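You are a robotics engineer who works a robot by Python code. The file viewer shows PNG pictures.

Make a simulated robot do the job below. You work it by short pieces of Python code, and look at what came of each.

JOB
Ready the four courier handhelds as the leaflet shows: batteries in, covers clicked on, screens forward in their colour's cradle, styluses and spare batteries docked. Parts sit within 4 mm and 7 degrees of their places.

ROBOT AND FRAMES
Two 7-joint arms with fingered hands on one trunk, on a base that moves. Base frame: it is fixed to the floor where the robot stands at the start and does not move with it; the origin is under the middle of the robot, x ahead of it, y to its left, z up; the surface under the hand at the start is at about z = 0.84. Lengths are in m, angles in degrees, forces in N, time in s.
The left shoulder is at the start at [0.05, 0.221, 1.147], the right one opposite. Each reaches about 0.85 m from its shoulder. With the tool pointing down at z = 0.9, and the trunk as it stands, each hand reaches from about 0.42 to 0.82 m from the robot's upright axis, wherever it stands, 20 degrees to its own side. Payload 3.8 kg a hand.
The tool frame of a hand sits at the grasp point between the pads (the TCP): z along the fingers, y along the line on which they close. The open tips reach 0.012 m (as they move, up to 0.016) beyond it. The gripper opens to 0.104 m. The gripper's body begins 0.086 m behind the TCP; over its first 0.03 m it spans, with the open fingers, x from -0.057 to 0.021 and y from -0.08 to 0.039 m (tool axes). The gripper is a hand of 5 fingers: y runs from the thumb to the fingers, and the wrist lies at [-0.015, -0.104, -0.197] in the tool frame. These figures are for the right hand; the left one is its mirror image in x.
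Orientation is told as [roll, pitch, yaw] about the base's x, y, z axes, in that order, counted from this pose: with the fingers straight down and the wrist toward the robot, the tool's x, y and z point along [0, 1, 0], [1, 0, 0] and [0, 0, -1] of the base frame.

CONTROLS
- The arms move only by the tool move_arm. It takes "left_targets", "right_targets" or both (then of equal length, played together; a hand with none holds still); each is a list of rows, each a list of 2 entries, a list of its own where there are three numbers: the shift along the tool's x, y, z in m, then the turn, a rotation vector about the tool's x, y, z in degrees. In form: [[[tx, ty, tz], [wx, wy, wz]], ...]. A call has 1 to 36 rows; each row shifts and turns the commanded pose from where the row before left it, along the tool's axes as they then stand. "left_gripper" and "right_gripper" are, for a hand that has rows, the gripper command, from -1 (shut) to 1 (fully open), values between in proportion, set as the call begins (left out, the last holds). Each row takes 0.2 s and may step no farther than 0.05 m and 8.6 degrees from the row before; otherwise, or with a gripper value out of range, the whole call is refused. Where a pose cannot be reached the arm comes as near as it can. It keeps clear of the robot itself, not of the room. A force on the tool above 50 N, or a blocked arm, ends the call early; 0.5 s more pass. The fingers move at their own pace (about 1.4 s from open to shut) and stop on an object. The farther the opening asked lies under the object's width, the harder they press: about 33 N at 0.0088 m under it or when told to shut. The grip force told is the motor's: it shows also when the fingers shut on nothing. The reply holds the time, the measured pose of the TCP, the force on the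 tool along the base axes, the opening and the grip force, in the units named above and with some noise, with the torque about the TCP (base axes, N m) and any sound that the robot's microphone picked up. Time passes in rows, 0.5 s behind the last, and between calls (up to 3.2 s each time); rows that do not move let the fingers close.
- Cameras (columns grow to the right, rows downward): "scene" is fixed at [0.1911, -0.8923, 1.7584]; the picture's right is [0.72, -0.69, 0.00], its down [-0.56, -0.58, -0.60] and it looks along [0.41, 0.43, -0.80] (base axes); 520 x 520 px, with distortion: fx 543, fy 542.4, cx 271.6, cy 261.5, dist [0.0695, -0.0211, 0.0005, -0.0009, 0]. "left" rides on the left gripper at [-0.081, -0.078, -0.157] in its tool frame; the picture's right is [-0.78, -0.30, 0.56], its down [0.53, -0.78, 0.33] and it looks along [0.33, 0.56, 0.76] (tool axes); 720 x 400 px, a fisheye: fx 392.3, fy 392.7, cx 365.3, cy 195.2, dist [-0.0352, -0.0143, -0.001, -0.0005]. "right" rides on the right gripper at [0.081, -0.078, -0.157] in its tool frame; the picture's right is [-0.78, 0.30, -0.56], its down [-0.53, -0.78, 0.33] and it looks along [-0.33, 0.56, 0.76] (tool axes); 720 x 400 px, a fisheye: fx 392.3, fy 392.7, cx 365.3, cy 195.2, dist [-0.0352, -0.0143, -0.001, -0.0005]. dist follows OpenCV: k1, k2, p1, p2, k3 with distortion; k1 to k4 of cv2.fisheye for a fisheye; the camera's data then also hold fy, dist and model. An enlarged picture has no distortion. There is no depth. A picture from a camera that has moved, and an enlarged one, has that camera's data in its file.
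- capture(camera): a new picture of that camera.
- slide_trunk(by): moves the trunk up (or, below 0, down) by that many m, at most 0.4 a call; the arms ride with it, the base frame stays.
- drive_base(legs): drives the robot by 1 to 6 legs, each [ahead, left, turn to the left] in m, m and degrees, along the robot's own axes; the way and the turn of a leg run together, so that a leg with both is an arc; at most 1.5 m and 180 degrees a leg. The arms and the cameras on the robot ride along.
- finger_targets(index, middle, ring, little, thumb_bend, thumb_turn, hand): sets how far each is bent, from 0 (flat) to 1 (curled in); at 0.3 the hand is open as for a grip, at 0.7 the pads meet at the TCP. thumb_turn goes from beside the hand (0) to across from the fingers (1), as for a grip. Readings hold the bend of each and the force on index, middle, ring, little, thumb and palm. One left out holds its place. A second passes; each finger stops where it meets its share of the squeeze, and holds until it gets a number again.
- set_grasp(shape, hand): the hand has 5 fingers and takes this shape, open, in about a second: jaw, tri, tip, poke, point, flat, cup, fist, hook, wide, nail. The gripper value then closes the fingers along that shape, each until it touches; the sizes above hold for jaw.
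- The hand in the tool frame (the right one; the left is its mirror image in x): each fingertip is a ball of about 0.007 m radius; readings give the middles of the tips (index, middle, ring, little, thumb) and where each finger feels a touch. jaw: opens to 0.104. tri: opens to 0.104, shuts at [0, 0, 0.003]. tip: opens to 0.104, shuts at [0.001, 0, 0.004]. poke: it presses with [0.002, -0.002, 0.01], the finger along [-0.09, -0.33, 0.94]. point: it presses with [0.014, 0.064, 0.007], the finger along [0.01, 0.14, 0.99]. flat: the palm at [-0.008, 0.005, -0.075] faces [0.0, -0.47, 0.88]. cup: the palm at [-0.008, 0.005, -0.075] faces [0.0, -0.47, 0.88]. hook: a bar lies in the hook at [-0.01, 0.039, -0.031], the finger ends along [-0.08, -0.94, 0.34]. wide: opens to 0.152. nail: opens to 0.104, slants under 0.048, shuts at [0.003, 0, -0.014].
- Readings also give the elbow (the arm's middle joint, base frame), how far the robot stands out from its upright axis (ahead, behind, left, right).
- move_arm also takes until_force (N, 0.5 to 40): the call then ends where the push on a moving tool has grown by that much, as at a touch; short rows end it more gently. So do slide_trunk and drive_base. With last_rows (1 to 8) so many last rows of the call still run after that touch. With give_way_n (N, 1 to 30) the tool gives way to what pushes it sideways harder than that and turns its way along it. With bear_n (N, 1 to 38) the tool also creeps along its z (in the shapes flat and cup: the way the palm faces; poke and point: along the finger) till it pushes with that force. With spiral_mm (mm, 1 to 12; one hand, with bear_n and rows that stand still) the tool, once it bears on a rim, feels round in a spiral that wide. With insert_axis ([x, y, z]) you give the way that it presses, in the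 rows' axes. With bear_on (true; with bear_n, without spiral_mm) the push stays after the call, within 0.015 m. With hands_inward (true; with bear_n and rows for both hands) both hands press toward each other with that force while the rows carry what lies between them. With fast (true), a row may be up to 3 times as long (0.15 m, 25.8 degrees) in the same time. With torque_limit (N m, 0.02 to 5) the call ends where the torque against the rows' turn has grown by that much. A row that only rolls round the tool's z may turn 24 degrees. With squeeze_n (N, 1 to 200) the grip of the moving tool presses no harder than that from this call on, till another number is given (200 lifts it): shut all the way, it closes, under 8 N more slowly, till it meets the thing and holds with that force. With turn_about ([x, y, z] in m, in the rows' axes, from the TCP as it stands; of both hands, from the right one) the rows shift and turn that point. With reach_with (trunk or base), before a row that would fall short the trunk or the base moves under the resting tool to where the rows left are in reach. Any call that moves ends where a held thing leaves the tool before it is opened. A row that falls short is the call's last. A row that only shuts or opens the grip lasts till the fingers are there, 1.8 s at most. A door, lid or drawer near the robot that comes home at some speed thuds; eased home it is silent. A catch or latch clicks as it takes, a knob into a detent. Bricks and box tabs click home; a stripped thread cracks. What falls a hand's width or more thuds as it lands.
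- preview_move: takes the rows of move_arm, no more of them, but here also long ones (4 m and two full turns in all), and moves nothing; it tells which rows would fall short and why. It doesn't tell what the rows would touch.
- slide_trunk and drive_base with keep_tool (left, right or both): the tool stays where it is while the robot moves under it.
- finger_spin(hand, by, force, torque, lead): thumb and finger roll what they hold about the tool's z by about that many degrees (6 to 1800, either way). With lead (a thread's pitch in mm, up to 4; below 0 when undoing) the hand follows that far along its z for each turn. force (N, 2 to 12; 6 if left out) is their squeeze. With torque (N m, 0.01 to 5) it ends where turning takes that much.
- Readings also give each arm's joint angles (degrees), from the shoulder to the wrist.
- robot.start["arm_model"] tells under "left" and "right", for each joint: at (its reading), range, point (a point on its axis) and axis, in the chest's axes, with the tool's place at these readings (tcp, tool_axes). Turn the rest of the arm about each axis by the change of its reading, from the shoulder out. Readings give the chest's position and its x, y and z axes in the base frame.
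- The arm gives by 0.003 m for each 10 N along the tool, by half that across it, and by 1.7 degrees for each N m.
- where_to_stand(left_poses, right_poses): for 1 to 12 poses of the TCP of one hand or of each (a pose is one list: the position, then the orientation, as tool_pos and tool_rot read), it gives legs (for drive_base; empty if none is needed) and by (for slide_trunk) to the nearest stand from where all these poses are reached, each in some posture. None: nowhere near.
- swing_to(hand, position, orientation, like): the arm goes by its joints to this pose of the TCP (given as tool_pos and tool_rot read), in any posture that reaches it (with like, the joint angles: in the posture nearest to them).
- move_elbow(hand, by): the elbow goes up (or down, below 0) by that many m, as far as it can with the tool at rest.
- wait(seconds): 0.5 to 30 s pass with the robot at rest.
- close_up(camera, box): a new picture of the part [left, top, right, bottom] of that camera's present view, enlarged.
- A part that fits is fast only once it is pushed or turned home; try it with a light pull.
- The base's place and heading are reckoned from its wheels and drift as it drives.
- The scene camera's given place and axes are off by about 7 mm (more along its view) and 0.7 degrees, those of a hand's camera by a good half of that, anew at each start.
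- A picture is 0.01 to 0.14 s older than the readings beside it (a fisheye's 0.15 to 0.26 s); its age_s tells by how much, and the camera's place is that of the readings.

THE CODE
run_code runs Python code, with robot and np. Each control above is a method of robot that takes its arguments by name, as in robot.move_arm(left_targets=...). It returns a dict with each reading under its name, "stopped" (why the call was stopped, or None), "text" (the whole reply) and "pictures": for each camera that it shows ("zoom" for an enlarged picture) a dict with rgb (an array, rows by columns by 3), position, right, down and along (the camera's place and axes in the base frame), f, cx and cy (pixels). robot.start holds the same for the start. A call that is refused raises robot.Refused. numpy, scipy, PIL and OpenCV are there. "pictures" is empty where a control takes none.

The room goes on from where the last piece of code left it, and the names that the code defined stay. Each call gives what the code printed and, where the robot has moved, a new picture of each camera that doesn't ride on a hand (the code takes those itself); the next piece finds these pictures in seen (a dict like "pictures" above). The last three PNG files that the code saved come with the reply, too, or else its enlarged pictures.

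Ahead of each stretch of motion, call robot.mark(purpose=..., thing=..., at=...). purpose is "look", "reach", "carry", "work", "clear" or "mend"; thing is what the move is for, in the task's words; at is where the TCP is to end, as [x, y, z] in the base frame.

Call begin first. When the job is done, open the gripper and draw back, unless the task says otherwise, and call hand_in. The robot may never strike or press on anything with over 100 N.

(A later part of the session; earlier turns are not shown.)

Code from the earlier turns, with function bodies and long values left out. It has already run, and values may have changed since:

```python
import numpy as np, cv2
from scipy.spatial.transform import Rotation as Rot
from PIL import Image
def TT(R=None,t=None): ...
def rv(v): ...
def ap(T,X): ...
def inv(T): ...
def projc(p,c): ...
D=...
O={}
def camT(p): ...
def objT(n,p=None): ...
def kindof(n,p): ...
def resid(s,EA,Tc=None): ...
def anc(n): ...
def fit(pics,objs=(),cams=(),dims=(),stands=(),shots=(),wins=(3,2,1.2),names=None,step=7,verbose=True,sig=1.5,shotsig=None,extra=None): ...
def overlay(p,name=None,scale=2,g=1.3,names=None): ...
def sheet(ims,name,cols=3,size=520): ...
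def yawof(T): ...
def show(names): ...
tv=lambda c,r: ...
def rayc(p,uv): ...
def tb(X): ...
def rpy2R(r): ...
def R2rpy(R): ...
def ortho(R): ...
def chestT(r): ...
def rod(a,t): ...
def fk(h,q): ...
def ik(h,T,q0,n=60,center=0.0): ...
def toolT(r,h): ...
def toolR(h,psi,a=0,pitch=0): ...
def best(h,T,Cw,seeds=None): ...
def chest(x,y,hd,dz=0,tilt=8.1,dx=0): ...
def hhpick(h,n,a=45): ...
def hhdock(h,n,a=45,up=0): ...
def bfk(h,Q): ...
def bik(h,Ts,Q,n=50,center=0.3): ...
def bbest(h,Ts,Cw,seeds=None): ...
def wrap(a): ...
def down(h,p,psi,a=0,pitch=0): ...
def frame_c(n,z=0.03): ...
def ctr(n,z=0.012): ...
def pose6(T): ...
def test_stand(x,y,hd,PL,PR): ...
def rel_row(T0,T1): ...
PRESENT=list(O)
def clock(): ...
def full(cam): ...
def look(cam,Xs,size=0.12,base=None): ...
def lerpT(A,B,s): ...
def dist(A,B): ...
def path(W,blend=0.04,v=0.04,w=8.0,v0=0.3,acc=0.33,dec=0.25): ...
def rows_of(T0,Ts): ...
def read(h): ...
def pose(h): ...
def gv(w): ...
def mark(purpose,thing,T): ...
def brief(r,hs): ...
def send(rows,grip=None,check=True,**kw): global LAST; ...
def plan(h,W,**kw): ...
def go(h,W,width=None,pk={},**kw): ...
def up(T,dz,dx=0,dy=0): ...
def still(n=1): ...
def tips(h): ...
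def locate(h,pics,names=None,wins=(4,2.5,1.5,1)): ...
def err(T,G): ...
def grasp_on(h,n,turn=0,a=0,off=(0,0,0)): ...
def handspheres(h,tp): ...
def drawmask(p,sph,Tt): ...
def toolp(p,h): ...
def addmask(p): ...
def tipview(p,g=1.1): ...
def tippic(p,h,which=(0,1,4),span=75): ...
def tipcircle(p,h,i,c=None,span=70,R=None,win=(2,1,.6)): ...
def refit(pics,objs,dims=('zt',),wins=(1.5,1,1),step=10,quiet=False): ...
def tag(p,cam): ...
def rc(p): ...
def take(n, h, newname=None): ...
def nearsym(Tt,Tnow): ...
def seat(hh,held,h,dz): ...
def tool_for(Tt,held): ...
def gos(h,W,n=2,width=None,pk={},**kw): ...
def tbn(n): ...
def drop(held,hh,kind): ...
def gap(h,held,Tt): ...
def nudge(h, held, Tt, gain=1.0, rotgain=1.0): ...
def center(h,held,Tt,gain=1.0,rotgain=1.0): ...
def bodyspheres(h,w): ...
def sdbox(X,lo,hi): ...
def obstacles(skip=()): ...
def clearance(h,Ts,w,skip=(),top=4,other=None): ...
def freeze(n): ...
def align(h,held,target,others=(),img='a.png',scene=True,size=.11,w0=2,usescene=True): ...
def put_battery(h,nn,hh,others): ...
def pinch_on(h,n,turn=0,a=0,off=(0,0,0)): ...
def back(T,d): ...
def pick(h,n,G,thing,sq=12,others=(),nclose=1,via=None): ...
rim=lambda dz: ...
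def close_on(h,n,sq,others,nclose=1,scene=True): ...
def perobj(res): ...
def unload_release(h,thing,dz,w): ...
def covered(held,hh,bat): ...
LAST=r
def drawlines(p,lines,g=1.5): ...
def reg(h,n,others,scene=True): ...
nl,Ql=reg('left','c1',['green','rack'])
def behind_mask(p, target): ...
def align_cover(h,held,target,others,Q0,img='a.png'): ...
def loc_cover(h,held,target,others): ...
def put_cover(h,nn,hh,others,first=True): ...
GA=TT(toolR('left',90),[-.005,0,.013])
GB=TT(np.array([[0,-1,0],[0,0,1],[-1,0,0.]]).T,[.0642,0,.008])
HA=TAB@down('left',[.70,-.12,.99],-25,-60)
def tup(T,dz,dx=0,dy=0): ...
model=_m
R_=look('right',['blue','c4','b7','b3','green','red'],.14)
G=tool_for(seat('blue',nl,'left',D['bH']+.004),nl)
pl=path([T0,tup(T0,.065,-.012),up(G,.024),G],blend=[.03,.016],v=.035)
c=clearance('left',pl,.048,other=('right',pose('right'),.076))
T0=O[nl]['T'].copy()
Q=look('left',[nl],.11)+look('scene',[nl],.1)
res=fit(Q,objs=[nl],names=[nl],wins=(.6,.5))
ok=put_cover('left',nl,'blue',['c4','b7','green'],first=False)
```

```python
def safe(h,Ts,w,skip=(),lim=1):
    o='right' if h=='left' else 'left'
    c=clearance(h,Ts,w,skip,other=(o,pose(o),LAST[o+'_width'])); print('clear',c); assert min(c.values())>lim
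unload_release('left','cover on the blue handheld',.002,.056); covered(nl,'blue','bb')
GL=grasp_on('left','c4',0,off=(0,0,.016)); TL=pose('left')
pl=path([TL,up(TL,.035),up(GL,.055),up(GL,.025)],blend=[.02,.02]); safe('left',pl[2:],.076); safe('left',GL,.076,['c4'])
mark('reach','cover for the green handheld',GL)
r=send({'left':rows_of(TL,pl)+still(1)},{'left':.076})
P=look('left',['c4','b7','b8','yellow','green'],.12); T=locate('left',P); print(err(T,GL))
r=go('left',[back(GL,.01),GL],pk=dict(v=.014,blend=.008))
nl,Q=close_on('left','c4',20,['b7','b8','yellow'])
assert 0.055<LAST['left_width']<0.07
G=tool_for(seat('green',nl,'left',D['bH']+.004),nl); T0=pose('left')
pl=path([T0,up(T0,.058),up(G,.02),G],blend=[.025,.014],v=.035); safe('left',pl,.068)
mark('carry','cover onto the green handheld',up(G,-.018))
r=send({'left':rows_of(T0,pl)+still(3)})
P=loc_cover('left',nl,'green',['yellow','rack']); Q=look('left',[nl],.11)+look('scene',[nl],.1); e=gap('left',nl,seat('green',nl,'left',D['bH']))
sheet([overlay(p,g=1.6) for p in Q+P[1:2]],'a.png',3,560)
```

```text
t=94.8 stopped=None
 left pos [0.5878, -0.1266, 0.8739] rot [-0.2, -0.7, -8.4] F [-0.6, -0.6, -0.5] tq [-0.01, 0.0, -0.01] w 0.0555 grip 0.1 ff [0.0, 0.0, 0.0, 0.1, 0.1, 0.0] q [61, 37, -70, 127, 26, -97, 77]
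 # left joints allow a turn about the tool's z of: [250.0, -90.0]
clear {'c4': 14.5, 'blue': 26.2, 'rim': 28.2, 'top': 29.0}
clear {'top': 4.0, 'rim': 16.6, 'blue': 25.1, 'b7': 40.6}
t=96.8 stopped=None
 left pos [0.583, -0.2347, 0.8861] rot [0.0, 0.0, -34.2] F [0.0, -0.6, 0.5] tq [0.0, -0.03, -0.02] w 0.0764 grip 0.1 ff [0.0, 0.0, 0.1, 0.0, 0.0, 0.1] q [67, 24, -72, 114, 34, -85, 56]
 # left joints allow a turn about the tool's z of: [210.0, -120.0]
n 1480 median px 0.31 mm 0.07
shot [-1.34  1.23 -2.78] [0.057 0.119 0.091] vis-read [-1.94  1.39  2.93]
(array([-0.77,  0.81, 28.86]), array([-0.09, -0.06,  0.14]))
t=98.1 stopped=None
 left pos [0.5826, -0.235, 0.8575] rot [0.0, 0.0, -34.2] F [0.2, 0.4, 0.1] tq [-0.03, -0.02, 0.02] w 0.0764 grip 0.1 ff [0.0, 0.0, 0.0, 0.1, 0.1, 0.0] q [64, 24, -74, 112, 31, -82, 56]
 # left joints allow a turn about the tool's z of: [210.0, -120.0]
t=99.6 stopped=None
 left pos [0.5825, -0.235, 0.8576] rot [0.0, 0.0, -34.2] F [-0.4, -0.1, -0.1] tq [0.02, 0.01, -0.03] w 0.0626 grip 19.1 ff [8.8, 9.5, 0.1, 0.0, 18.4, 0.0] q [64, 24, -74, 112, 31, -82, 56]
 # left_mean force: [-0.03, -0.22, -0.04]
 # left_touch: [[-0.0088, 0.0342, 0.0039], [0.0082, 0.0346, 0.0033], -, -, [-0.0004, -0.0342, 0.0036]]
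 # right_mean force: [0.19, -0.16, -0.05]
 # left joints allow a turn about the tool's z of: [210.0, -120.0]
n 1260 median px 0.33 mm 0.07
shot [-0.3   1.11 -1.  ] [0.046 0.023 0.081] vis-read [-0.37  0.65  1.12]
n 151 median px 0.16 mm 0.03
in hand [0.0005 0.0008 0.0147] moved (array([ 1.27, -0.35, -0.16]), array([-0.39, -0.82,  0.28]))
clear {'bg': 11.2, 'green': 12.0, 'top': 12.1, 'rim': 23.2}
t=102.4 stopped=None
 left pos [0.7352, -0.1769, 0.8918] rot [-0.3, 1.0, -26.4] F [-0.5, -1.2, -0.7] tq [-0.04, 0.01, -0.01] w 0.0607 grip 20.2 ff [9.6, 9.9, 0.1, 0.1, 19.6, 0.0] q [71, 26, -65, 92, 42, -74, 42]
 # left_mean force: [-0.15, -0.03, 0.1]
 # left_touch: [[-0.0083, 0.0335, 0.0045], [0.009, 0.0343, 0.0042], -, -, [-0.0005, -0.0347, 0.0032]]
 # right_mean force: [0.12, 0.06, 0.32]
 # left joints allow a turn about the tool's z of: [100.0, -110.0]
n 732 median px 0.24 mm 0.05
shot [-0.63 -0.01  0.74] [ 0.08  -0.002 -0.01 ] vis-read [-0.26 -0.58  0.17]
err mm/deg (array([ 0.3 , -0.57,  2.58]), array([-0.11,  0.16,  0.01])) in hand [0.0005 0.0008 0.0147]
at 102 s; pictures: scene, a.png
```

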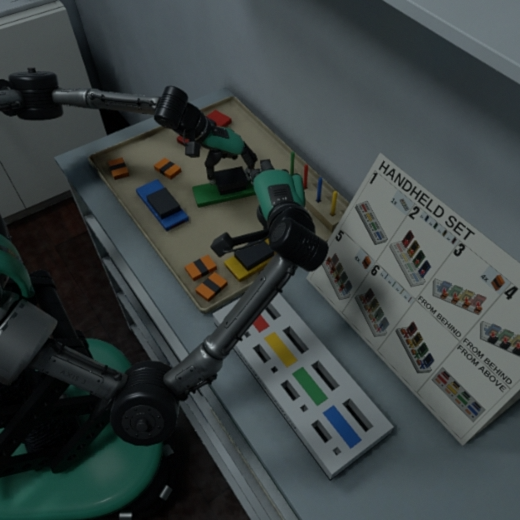

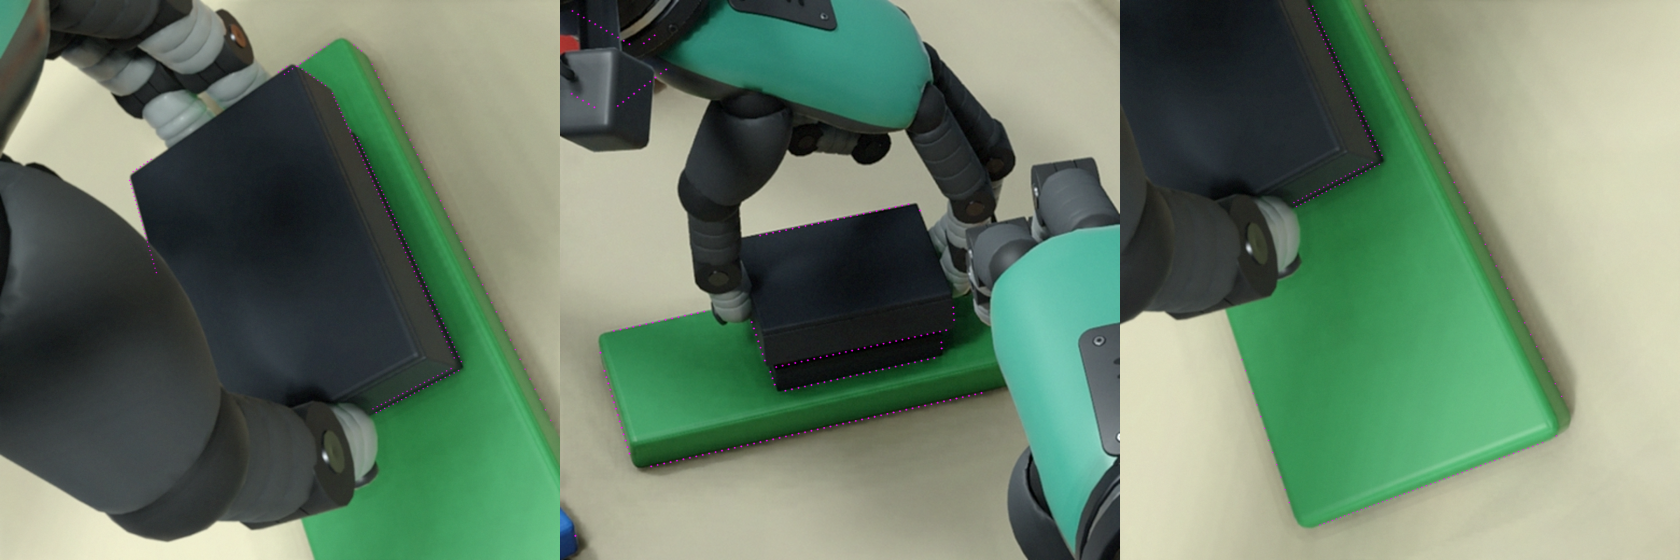

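```python
T0=O[nl]['T'].copy(); res=fit(Q,objs=[nl],names=[nl],wins=(1,.6,.5)); perobj(res); print(err(O[nl]['T'],T0))
e=gap('left',nl,seat('green',nl,'left',D['bH']))
ok=put_cover('left',nl,'green',['yellow','rack'],first=np.abs(e[0][:2]).max()>.75); print(ok)
```

```text
n 153 median px 0.18 mm 0.04
{('left', 'c4h'): (100, 0.04), ('scene', 'c4h'): (53, 0.02)}
(array([-0.41, -0.8 , -0.83]), array([ 1.1 , -0.54,  0.04]))
err mm/deg (array([-0.58, -0.59,  3.42]), array([-0.11,  1.38, -0.02])) in hand [0.     0.0001 0.0139]
err mm/deg (array([-0.58, -0.59,  3.42]), array([-0.11,  1.38, -0.02])) in hand [0.     0.0001 0.0139]
t=104.8 stopped=None
 left pos [0.7358, -0.1774, 0.8727] rot [0.2, 0.1, -26.5] F [1.7, 0.7, 10.0] tq [0.03, -0.01, 0.02] w 0.0599 grip 19.9 ff [9.5, 10.8, 0.1, 0.0, 19.8, 0.0] q [69, 27, -66, 91, 40, -72, 43]
 # left_touch: [[-0.0081, 0.0346, 0.0041], [0.0088, 0.0336, 0.0036], -, -, [0.0002, -0.0349, 0.003]]
 # left joints allow a turn about the tool's z of: [100.0, -110.0]
 # heard: snap
n 450 median px 0.23 mm 0.05
shot [-0.3   0.47 -0.42] [-0.011  0.035  0.007] vis-read [-0.63  0.14  1.08]
err mm/deg (array([-0.09, -0.35, -0.67]), array([-0.07,  0.34, -0.06])) in hand [0.     0.0001 0.0139]
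True
at 105 s; pictures: scene, a.png
```

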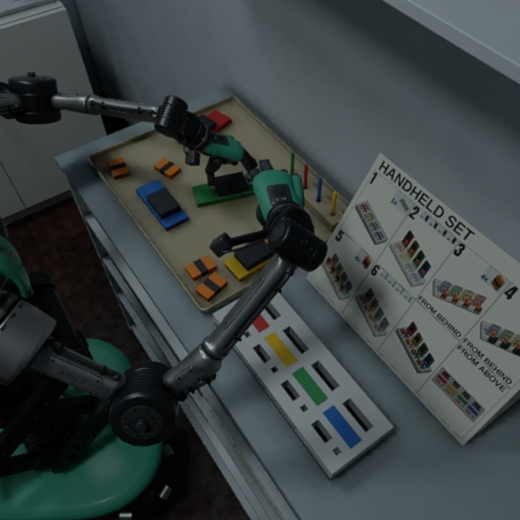

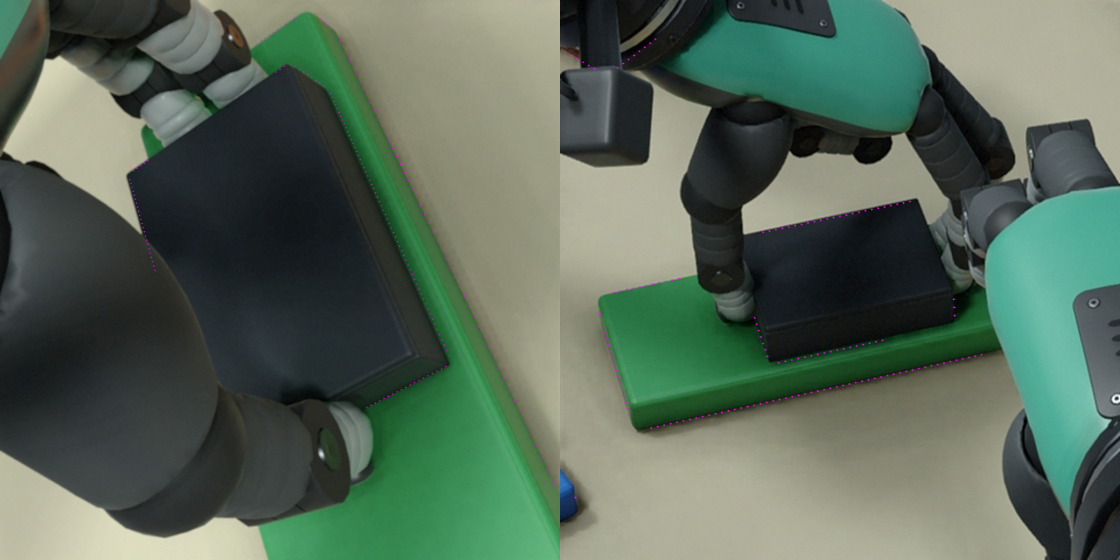

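```python
unload_release('left','cover on the green handheld',.0062,.074); covered(nl,'green','bg')
def fetch_hh(n,vias=(),others=(),w=.068):
    GL=objT(n)@GA; TL=pose('left')
    pl=path([TL]+list(vias)+[up(GL,.075),up(GL,.035)],blend=[.025]*len(vias)+[.025]); safe('left',pl[2:],max(w,LAST['left_width'])); safe('left',GL,w,[n],lim=.5)
    mark('reach','%s handheld'%n,GL)
    r=send({'left':rows_of(TL,pl)+still(1)},{'left':w})
    P=look('left',[n]+list(others),.16); T=locate('left',P); print(err(T,GL))
    return P
P=fetch_hh('blue',[up(pose('left'),.04)],['b7','b8','green','yellow'])
Q=look('scene',['blue','green'],.16); res=fit(P+Q,objs=['blue','green'],dims=['cz'],wins=(1.5,1,.7)); perobj(res); print(D['cz'])
sheet([overlay(p,g=1.6) for p in P[:1]+Q],'a.png',3,560)
```

```text
t=105.9 stopped=None
 left pos [0.736, -0.1773, 0.8724] rot [0.1, 0.6, -26.5] F [-0.3, 0.5, -0.3] tq [0.01, 0.01, -0.04] w 0.0761 grip 0.0 ff [0.1, 0.1, 0.1, 0.0, 0.0, 0.0] q [69, 26, -66, 91, 40, -73, 43]
 # left joints allow a turn about the tool's z of: [100.0, -110.0]
clear {'blue': 15.6, 'rim': 25.1, 'green': 26.5, 'top': 36.0}
clear {'top': 1.0, 'rim': 4.8, 'green': 22.6, 'b3': 41.4}
t=108.2 stopped=None
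 left pos [0.5882, -0.102, 0.8923] rot [0.2, -0.2, -8.3] F [0.3, -0.9, -0.5] tq [-0.01, -0.03, 0.03] w 0.0669 grip 0.0 ff [0.0, 0.0, 0.1, 0.0, 0.0, 0.0] q [61, 42, -66, 131, 30, -98, 75]
 # left joints allow a turn about the tool's z of: [240.0, -90.0]
n 1021 median px 0.42 mm 0.15
shot [-0.28 -0.05 -0.37] [ 0.093 -0.178 -0.053] vis-read [0.8  2.16 1.85]
(array([-1.02,  0.93, 36.98]), array([ 0.08, -0.32, -0.15]))
n 1396 median px 0.29 mm 0.10
{('left', 'green'): (278, 0.06), ('left', 'blue'): (237, 0.11), ('left', 'b3'): (15, 0.11), ('left', 'b4'): (4, 0.33), ('left', 'yellow'): (202, 0.22), ('left', 'b7'): (211, 0.1), ('left', 'b8'): (73, 0.13), ('scene', 'green'): (178, 0.06), ('scene', 'blue'): (166, 0.13), ('scene', 'b3'): (14, 0.1), ('scene', 'b4'): (6, 0.25), ('scene', 'red'): (12, 0.18)}
-6.363544072915147e-05
at 108 s; pictures: scene, a.png
```

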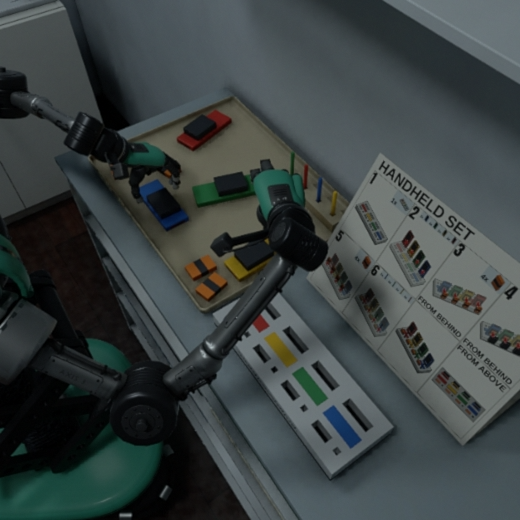

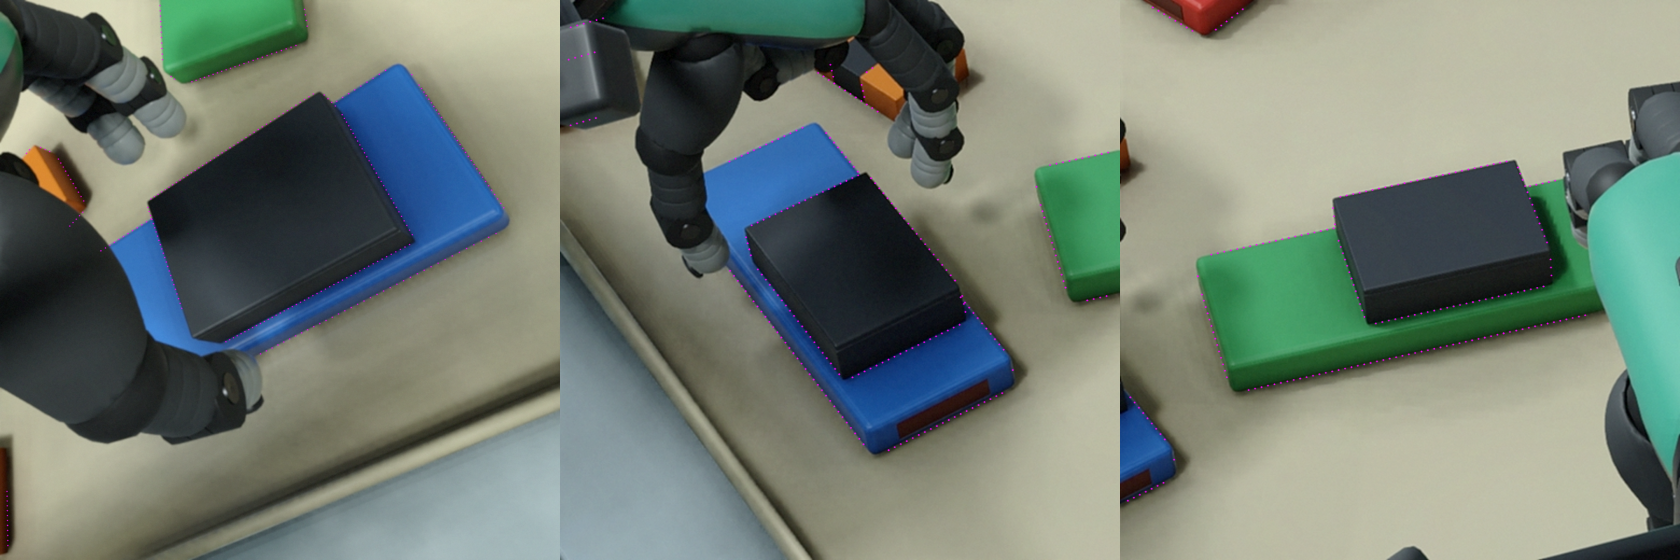

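```python
GA=TT(toolR('left',90),[-.003,0,.0134])
GL=objT('blue')@GA
r=go('left',[back(GL,.01),GL],pk=dict(v=.016,blend=.008))
nl,Q=close_on('left','blue',25,['b7','b8','green'])
assert 0.045<LAST['left_width']<0.06
T0=pose('left'); mark('carry','blue handheld to the right hand',HA)
r=gos('left',[up(T0,.04)],pk=dict(v=.02),n=2)
def inhand(h,nn,others,img='a.png',size=.17,w=(2,1,.7),also=()):
    f=full(h); P=look(h,list(others),.12,f)
    for p in P: p['skip']=[nn]
    if P: locate(h,P)
    Q=look(h,[nn],size,f)+look('scene',[nn],size)+list(also); T0=O[nn]['T'].copy()
    res=fit(Q,objs=[nn],names=[nn],wins=w); perobj(res); print('slip',err(O[nn]['T'],T0))
    if img: sheet([overlay(p,g=1.6) for p in Q],img,3,560)
    return Q
Q=inhand('left',nl,['b7','b8','green','yellow'])
```

```text
t=109.7 stopped=None
 left pos [0.5905, -0.1038, 0.8566] rot [-0.1, 0.3, -8.3] F [0.2, 0.2, 0.2] tq [0.02, -0.04, -0.03] w 0.0669 grip 0.0 ff [0.0, 0.1, 0.0, 0.0, 0.0, 0.1] q [59, 42, -70, 128, 26, -93, 76]
 # left joints allow a turn about the tool's z of: [240.0, -90.0]
t=110.8 stopped=None
 left pos [0.5906, -0.1037, 0.8565] rot [-0.1, 0.2, -8.3] F [0.6, 0.6, -0.1] tq [0.01, -0.01, 0.03] w 0.0520 grip 25.2 ff [10.4, 8.8, 0.0, 0.0, 18.5, 0.0] q [59, 42, -70, 128, 26, -93, 76]
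 # left_mean force: [0.32, 0.03, 0.69]
 # left_touch: [[-0.0096, 0.0301, 0.0054], [0.0087, 0.0292, 0.0033], -, -, [0.001, -0.0291, 0.0035]]
 # right_mean force: [0.14, 0.07, 0.31]
 # left joints allow a turn about the tool's z of: [240.0, -90.0]
n 689 median px 0.29 mm 0.07
shot [-0.26  0.1   0.58] [ 0.203 -0.074 -0.   ] vis-read [-0.44  0.5   0.4 ]
n 264 median px 0.50 mm 0.08
in hand [-0.0025 -0.0001  0.0134] moved (array([ 0.17,  0.24, -0.68]), array([-0.03, -0.78, -0.25]))
t=112.3 stopped=None
 left pos [0.5906, -0.1048, 0.896] rot [-0.2, 0.3, -8.3] F [-0.3, -0.4, -2.0] tq [0.0, -0.01, 0.02] w 0.0472 grip 24.8 ff [12.4, 11.7, 0.0, 0.0, 24.2, 0.0] q [62, 41, -66, 130, 31, -98, 75]
 # left_mean force: [-0.37, 0.03, -2.39]
 # left_touch: [[-0.0092, 0.0301, 0.0041], [0.0075, 0.0288, 0.0042], -, -, [-0.0005, -0.0289, 0.0025]]
 # right_mean force: [0.1, -0.19, -0.31]
 # left joints allow a turn about the tool's z of: [240.0, -90.0]
n 768 median px 0.31 mm 0.09
shot [-0.75  0.8   0.25] [ 0.038  0.048 -0.005] vis-read [-0.86  1.8   0.39]
n 245 median px 0.40 mm 0.12
{('left', 'blueh'): (138, 0.09), ('scene', 'blueh'): (107, 0.21)}
slip (array([-0.42,  0.47, -0.39]), array([0.24, 0.71, 0.43]))
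at 112 s; pictures: scene, a.png
```

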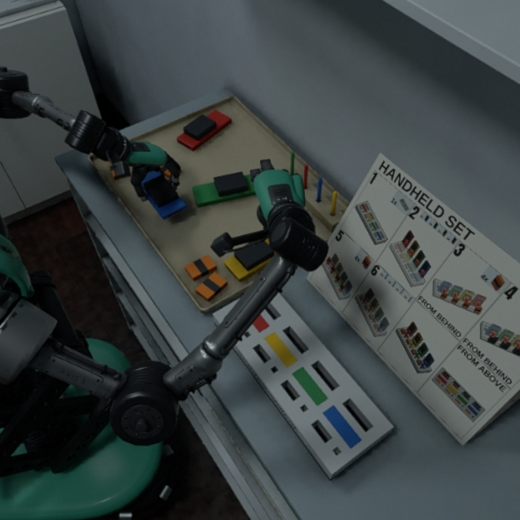

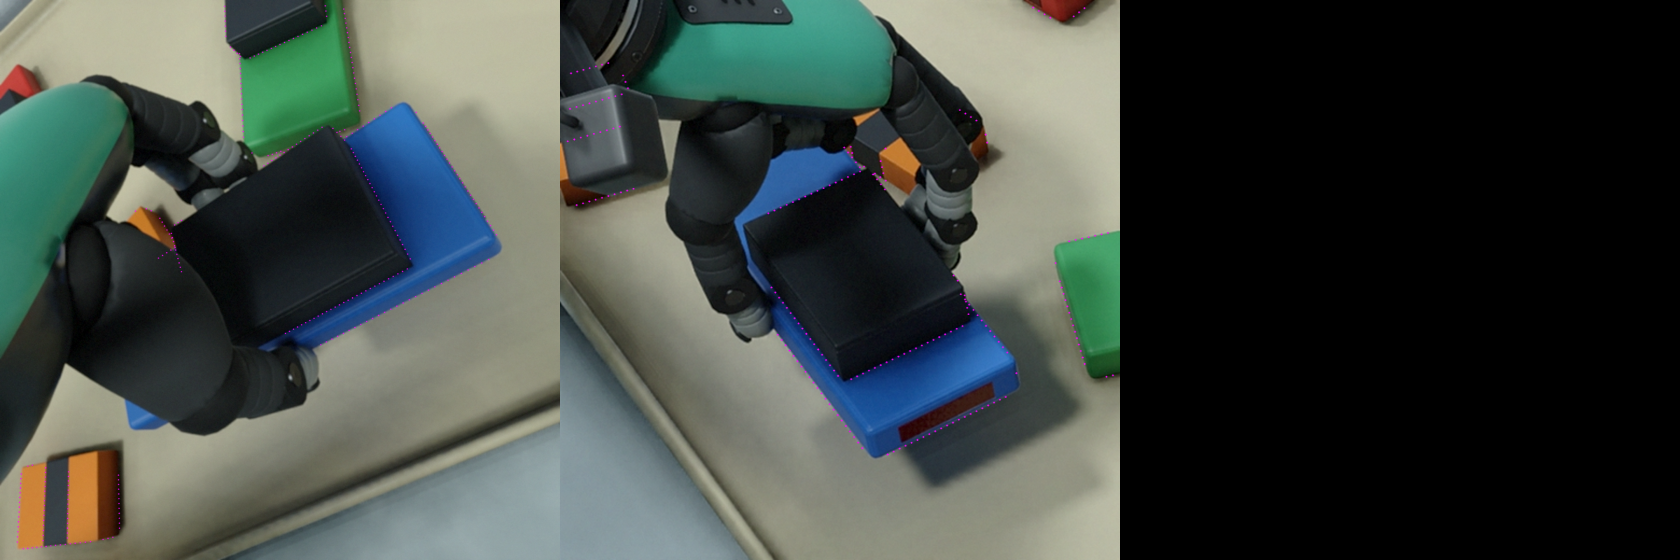

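```python
def boxpts(kind):
    out=[]
    for lo,hi in model(kind,D)[1]:
        g=[np.linspace(lo[i],hi[i],max(2,int((hi[i]-lo[i])/.008)+1)) for i in range(3)]; out.append(np.array(np.meshgrid(*g)).reshape(3,-1).T)
    return np.vstack(out)
def held_clear(nn,Ts,others=None,skip=()):
    X=ap(O[nn]['T'],boxpts(O[nn]['kind'])); out={}; ob=obstacles(skip)
    for i,T in enumerate(Ts):
        Xw=ap(T,X)
        for n,Ti,lo,hi in ob: out[n]=min(out.get(n,9),sdbox(ap(Ti,Xw),lo,hi).min())
        if others:
            h2,T2,w2=others; X2,R2=bodyspheres(h2,w2); T2=T2[min(i,len(T2)-1)]
            out['hand']=min(out.get('hand',9),(np.linalg.norm(Xw[:,None]-ap(T2,X2)[None],axis=2)-R2[None]).min())
    return {k:round(float(v)*1000,1) for k,v in sorted(out.items(),key=lambda x:x[1])[:4]}
def pair_clear(pl,wl,pr,wr):
    X1,R1=bodyspheres('left',wl); X2,R2=bodyspheres('right',wr); m=9
    for i in range(max(len(pl),len(pr))):
        m=min(m,(np.linalg.norm(ap(pl[min(i,len(pl)-1)],X1)[:,None]-ap(pr[min(i,len(pr)-1)],X2)[None],axis=2)-R1[:,None]-R2[None]).min())
    return round(m*1000,1)
def meet(nl,vl=(),vr=(),bl=.04):
    TL=pose('left'); TR=pose('right'); B=HA@O[nl]['T']@GB
    pl=path([TL]+list(vl)+[HA],blend=bl,w=7); pr=path([TR]+list(vr)+[back(B,.075),back(B,.035)],blend=[.05]*len(vr)+[.025],v=.035)
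    if len(pr)<len(pl)+2: pr=[TR]*(len(pl)+2-len(pr))+pr
    c1=held_clear(nl,pl[2:],('right',pr[2:],.05)); c2=pair_clear(pl,.055,pr,.076); c3=clearance('left',pl[2:],.055); c4=clearance('right',pr[2:],.05); print(len(pl),len(pr),c1,c2,c3,c4)
    assert min(c1.values())>5 and c2>10 and min(c3.values())>5 and min(c4.values())>3
    mark('carry','%s handheld to the right hand'%nl[:-1],HA)
    return send({'left':rows_of(TL,pl),'right':rows_of(TR,pr)+still(2)},{'right':.042})
r=meet(nl,vl=[lerpT(up(pose('left'),.06),HA,.25)])
fl=full('left'); fr=full('right'); Image.fromarray(tipview(fl)).save('a.png'); Image.fromarray(tipview(fr)).save('b.png')
```

```text
12 14 {'hand': 42.9, 'green': 45.0, 'b3': 65.7, 'top': 76.5} 75.5 {'green': 74.3, 'top': 88.7, 'rim': 90.3, 'b3': 105.9} {'shelf': 89.4, 'leaflet': 157.7, 'dock': 162.6, 'yellow': 173.9}
t=116.3 stopped=None
 left pos [0.6776, -0.2151, 0.9895] rot [-59.7, -0.1, -32.5] F [0.2, -0.1, -1.5] tq [-0.02, 0.04, 0.03] w 0.0471 grip 25.3 ff [12.5, 11.6, 0.0, 0.0, 24.0, 0.1] q [52, 31, -38, 94, 88, -55, 32]
 right pos [0.6452, -0.2612, 1.074] rot [-0.9, -30.9, 57.8] F [0.0, -0.1, 0.6] tq [-0.01, 0.0, -0.01] w 0.0427 grip 0.0 ff [0.0, 0.0, 0.1, 0.1, 0.0, 0.0] q [48, 30, -14, 108, 84, -76, -27]
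 # left_mean force: [0.37, -0.03, -2.39]
 # left_touch: [[-0.0095, 0.0288, 0.0042], [0.0086, 0.0286, 0.0043], -, -, [0.0002, -0.0292, 0.0029]]
 # right_mean force: [0.04, -0.06, -0.13]
 # left joints allow a turn about the tool's z of: [100.0, -130.0]
 # right joints allow a turn about the tool's z of: [180.0, -150.0]
at 116 s; pictures: scene, a.png, b.png
```

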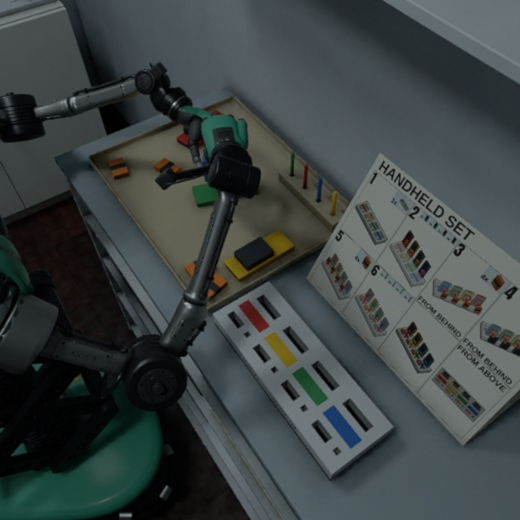

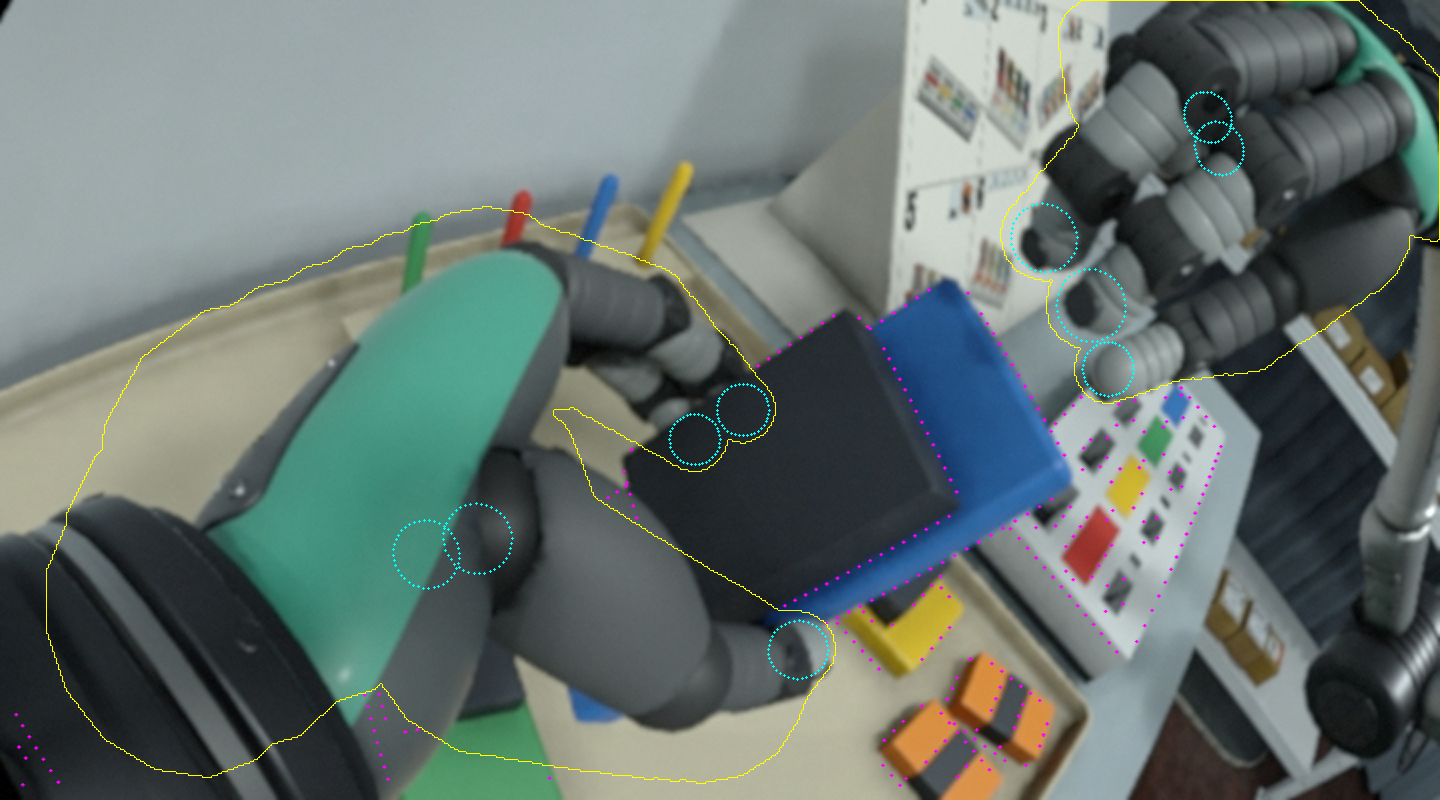

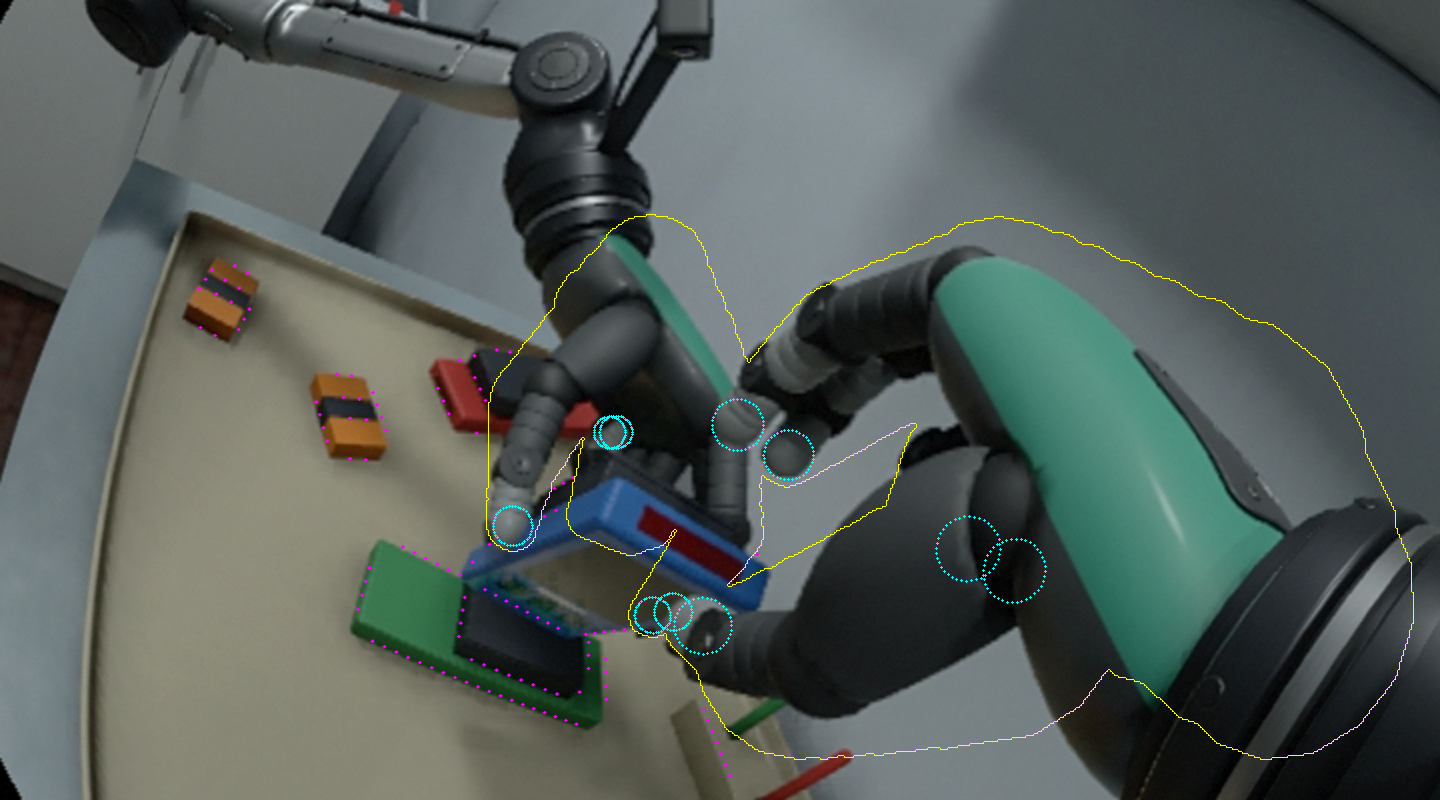

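```python
s1=open('/workdir/fitlib.py').read()
s1=s1.replace("ok&=~p['mask'][ii[:,1],ii[:,0]]","ok&=(np.linalg.norm(P-C,axis=1)<p['md'][ii[:,1],ii[:,0]]) if 'md' in p else ~p['mask'][ii[:,1],ii[:,0]]")
open('/workdir/fitlib.py','w').write(s1); _m=model; exec(s1,globals()); _model=model; model=_m
def addmask(p):
    hh,ww=p['rgb'].shape[:2]; md=np.full((hh,ww),9,np.float32); L=[]
    for h in('left','right'):
        Ci=inv(camT(p))@toolp(p,h); s=1 if h=='right' else -1
        sph=handspheres(h,p['tips'][h])+[((p['tips'][h][4]*.45+np.array([s*.002,-.036,-.088])*.55)+[0,.004,0],.021)]
        if p['cam']!=h: sph+=[(np.array([-s*.015,-.104,-.197]),.045),(np.array([-s*.015,-.065,-.15]),.04),(np.array([-s*.015,-.137,-.241]),.05),(np.array([s*.081,-.078,-.157]),.026)]
        L+=[(ap(Ci,X),r) for X,r in sph]
    an=np.linspace(0,2*np.pi,16,endpoint=False)
    for c,r in sorted(L,key=lambda x:-(np.linalg.norm(x[0])-x[1])):
        d=np.linalg.norm(c); u=np.cross(c,[0,1,.01]); u/=np.linalg.norm(u); v=np.cross(c/d,u); Q=c+(r+.001)*(np.outer(np.cos(an),u)+np.outer(np.sin(an),v))
        if Q[:,2].min()<.01: continue
        cv2.fillConvexPoly(md,np.clip(projc(p,Q),-5000,5000).astype(np.int32),float(d-r))
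    p['md']=md; p['mask']=md<9; return p
def both_see(nl,img='a.png'):
    st=[n for n in PRESENT if O[n].get('parent') is None]; out=[]
    for h in('left','right'):
        f=full(h); P=look(h,[n for n in st if n!='rack'],.13,f)
        for p in P: p['skip']=[nl]
        locate(h,P)
    Q=look('left',[nl],.17)+look('right',[nl],.16); T0=O[nl]['T'].copy()
    res=fit(Q,objs=[nl],names=[nl],wins=(2.5,1.5,1,.7)); perobj(res); print('slip',err(O[nl]['T'],T0))
    if img: sheet([overlay(p,g=1.6) for p in Q],img,2,760)
    return Q
Q=both_see(nl)
B=pose('left')@O[nl]['T']@GB; print(inv(B)@pose('right'))
```

```text
n 1702 median px 0.30 mm 0.08
shot [-2.1  -0.28 -0.13] [-0.154 -0.     0.086] vis-read [-0.28  0.68  0.22]
n 693 median px 0.38 mm 0.10
shot [ 0.14 -0.48  0.89] [ 0.067  0.158 -0.114] vis-read [ 0.78  1.2  -0.2 ]
n 285 median px 0.22 mm 0.06
{('left', 'blueh'): (156, 0.06), ('right', 'blueh'): (129, 0.05)}
slip (array([ 0.19, -0.04,  0.65]), array([ 0.4 , -0.31, -0.06]))
[[ 1.      0.002  -0.0085  0.0016]
 [-0.002   1.     -0.0028  0.0016]
 [ 0.0085  0.0028  1.     -0.0335]
 [ 0.      0.      0.      1.    ]]
at 116 s; pictures: a.png
```

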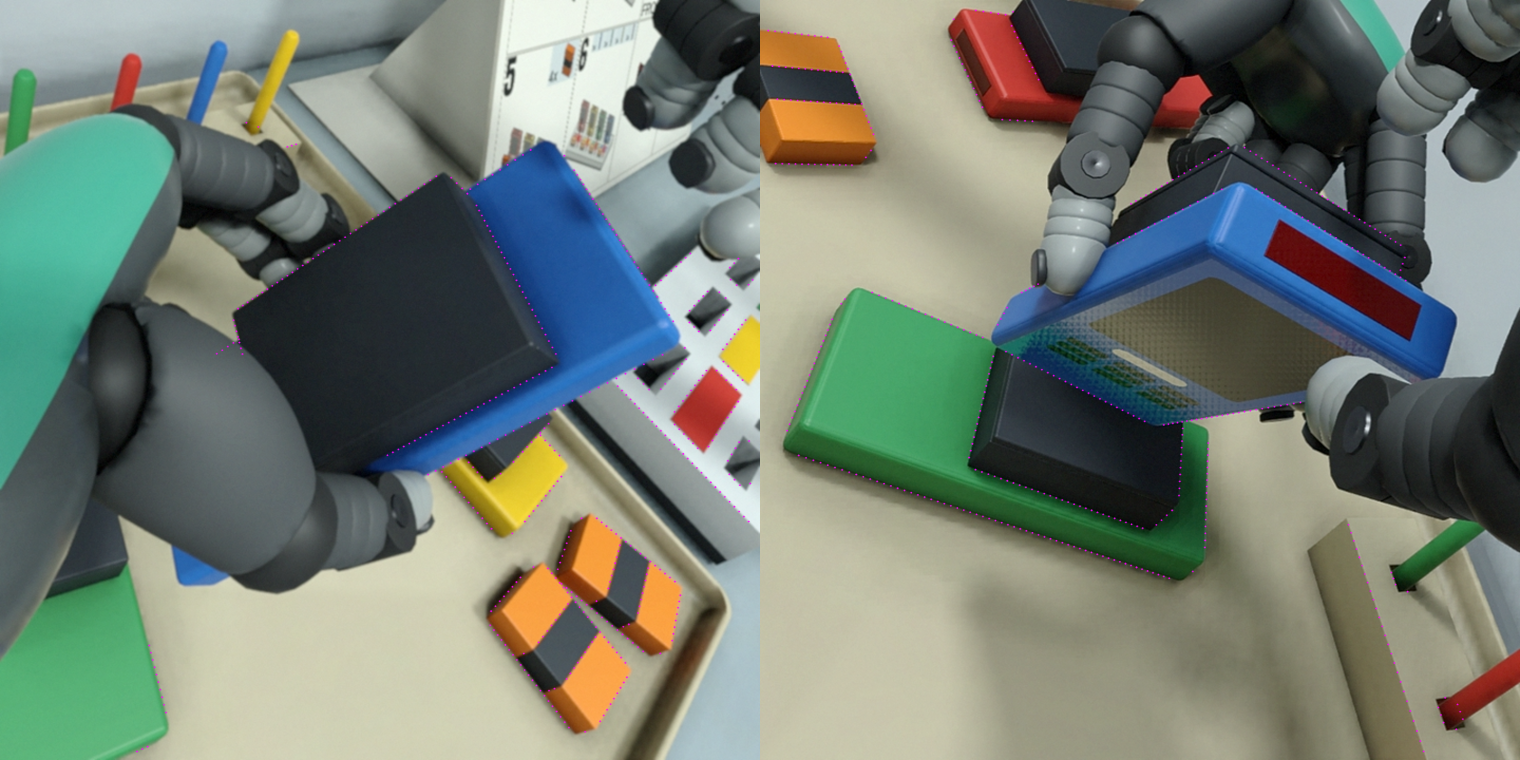

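```python
GB=TT(np.array([[0,-1,0],[0,0,1],[-1,0,0.]]).T,[.0645,0,.0087])
def pass_over(nl):
    name=nl[:-1]; B=pose('left')@O[nl]['T']@GB; mark('reach','%s handheld'%name,B)
    r=go('right',[back(B,.015),B],pk=dict(v=.016,blend=.01))
    if r['stopped']: raise RuntimeError('stopped')
    r=send({'right':still(2)},{'right':0.0},check=False,squeeze_n=30)
    print('left force',r['left_contact_force'],r['left_finger forces'])
    assert 0.003<r['right_width']<0.02 and r['right_finger forces'][4]>12 and min(r['right_finger forces'][:2])>3
    mark('clear','%s handheld'%name,read('left'))
    r=send({'left':still(1)},{'left':0.074},check=False); print('right force',r['right_contact_force'],r['right_finger forces'])
    nr=name+'r'; O[nr]=dict(kind='hhc',parent='right',mode='free',T=inv(GB)); PRESENT.remove(nl); PRESENT.append(nr)
    return nr
nr=pass_over(nl); Q=both_see(nr); print(O[nr]['T'])
```

```text
t=118.2 stopped=None
 right pos [0.6547, -0.249, 1.0463] rot [-0.3, -31.1, 57.5] F [-0.4, 0.3, 0.9] tq [-0.02, 0.01, -0.03] w 0.0427 grip 0.1 ff [0.0, 0.0, 0.1, 0.0, 0.0, 0.0] q [46, 28, -16, 107, 82, -73, -29]
 # left_touch: [[-0.0086, 0.0288, 0.0034], [0.0091, 0.0278, 0.0036], -, -, [-0.0006, -0.0294, 0.0027]]
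 # right joints allow a turn about the tool's z of: [180.0, -150.0]
t=120.1 stopped=None
 right pos [0.655, -0.2479, 1.0463] rot [-0.3, -30.9, 57.7] F [-0.8, 2.7, -0.2] tq [0.02, -0.05, 0.17] w 0.0118 grip 29.9 ff [14.0, 14.9, 0.0, 0.0, 28.4, 0.1] q [46, 28, -16, 107, 82, -73, -29]
 # left_mean force: [0.23, -0.23, -2.37]
 # left_touch: [[-0.008, 0.0285, 0.0046], [0.009, 0.0296, 0.0038], -, -, [-0.0007, -0.0287, 0.0033]]
 # right_mean force: [-0.21, 0.37, -0.02]
 # right_touch: [[0.0046, 0.0074, 0.0024], [-0.0144, 0.0058, 0.0027], -, -, [-0.0024, -0.0098, 0.0018]]
 # right joints allow a turn about the tool's z of: [180.0, -150.0]
left force [0.8, -1.9, -1.8] [12.6, 13.0, 0.0, 0.0, 23.7, 0.1]
t=121.6 stopped=None
 left pos [0.6778, -0.2152, 0.9894] rot [-59.7, 0.0, -33.0] F [0.6, -0.6, -0.3] tq [0.01, 0.01, -0.01] w 0.0760 grip 0.1 ff [0.0, 0.0, 0.0, 0.0, 0.0, 0.0] q [52, 31, -38, 94, 88, -55, 31]
 # left_mean force: [-0.38, -0.46, -0.62]
 # right_mean force: [0.37, 0.21, 0.2]
 # right_touch: [[0.0018, 0.0072, 0.0028], [-0.0069, 0.0073, 0.003], -, -, [-0.0009, -0.0107, 0.0016]]
 # left joints allow a turn about the tool's z of: [100.0, -130.0]
right force [-0.1, 0.1, 0.1] [20.0, 13.7, 0.0, 0.0, 28.9, 0.1]
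n 1584 median px 0.33 mm 0.09
shot [-0.13  0.25 -0.44] [-0.168  0.032 -0.044] vis-read [-1.31  0.25 -0.15]
n 643 median px 0.51 mm 0.13
shot [-0.31 -0.96  0.64] [-0.02   0.113 -0.271] vis-read [0.5  2.88 1.03]
n 173 median px 0.84 mm 0.22
{('left', 'bluer'): (107, 0.19), ('right', 'bluer'): (66, 0.27)}
slip (array([ 0.37, -0.71,  1.82]), array([-0.31, -0.19, -0.45]))
[[ 0.0033 -1.      0.0079  0.0004]
 [-0.0055  0.0079  1.     -0.0094]
 [-1.     -0.0034 -0.0055  0.0663]
 [ 0.      0.      0.      1.    ]]
at 122 s; pictures: scene, a.png
```

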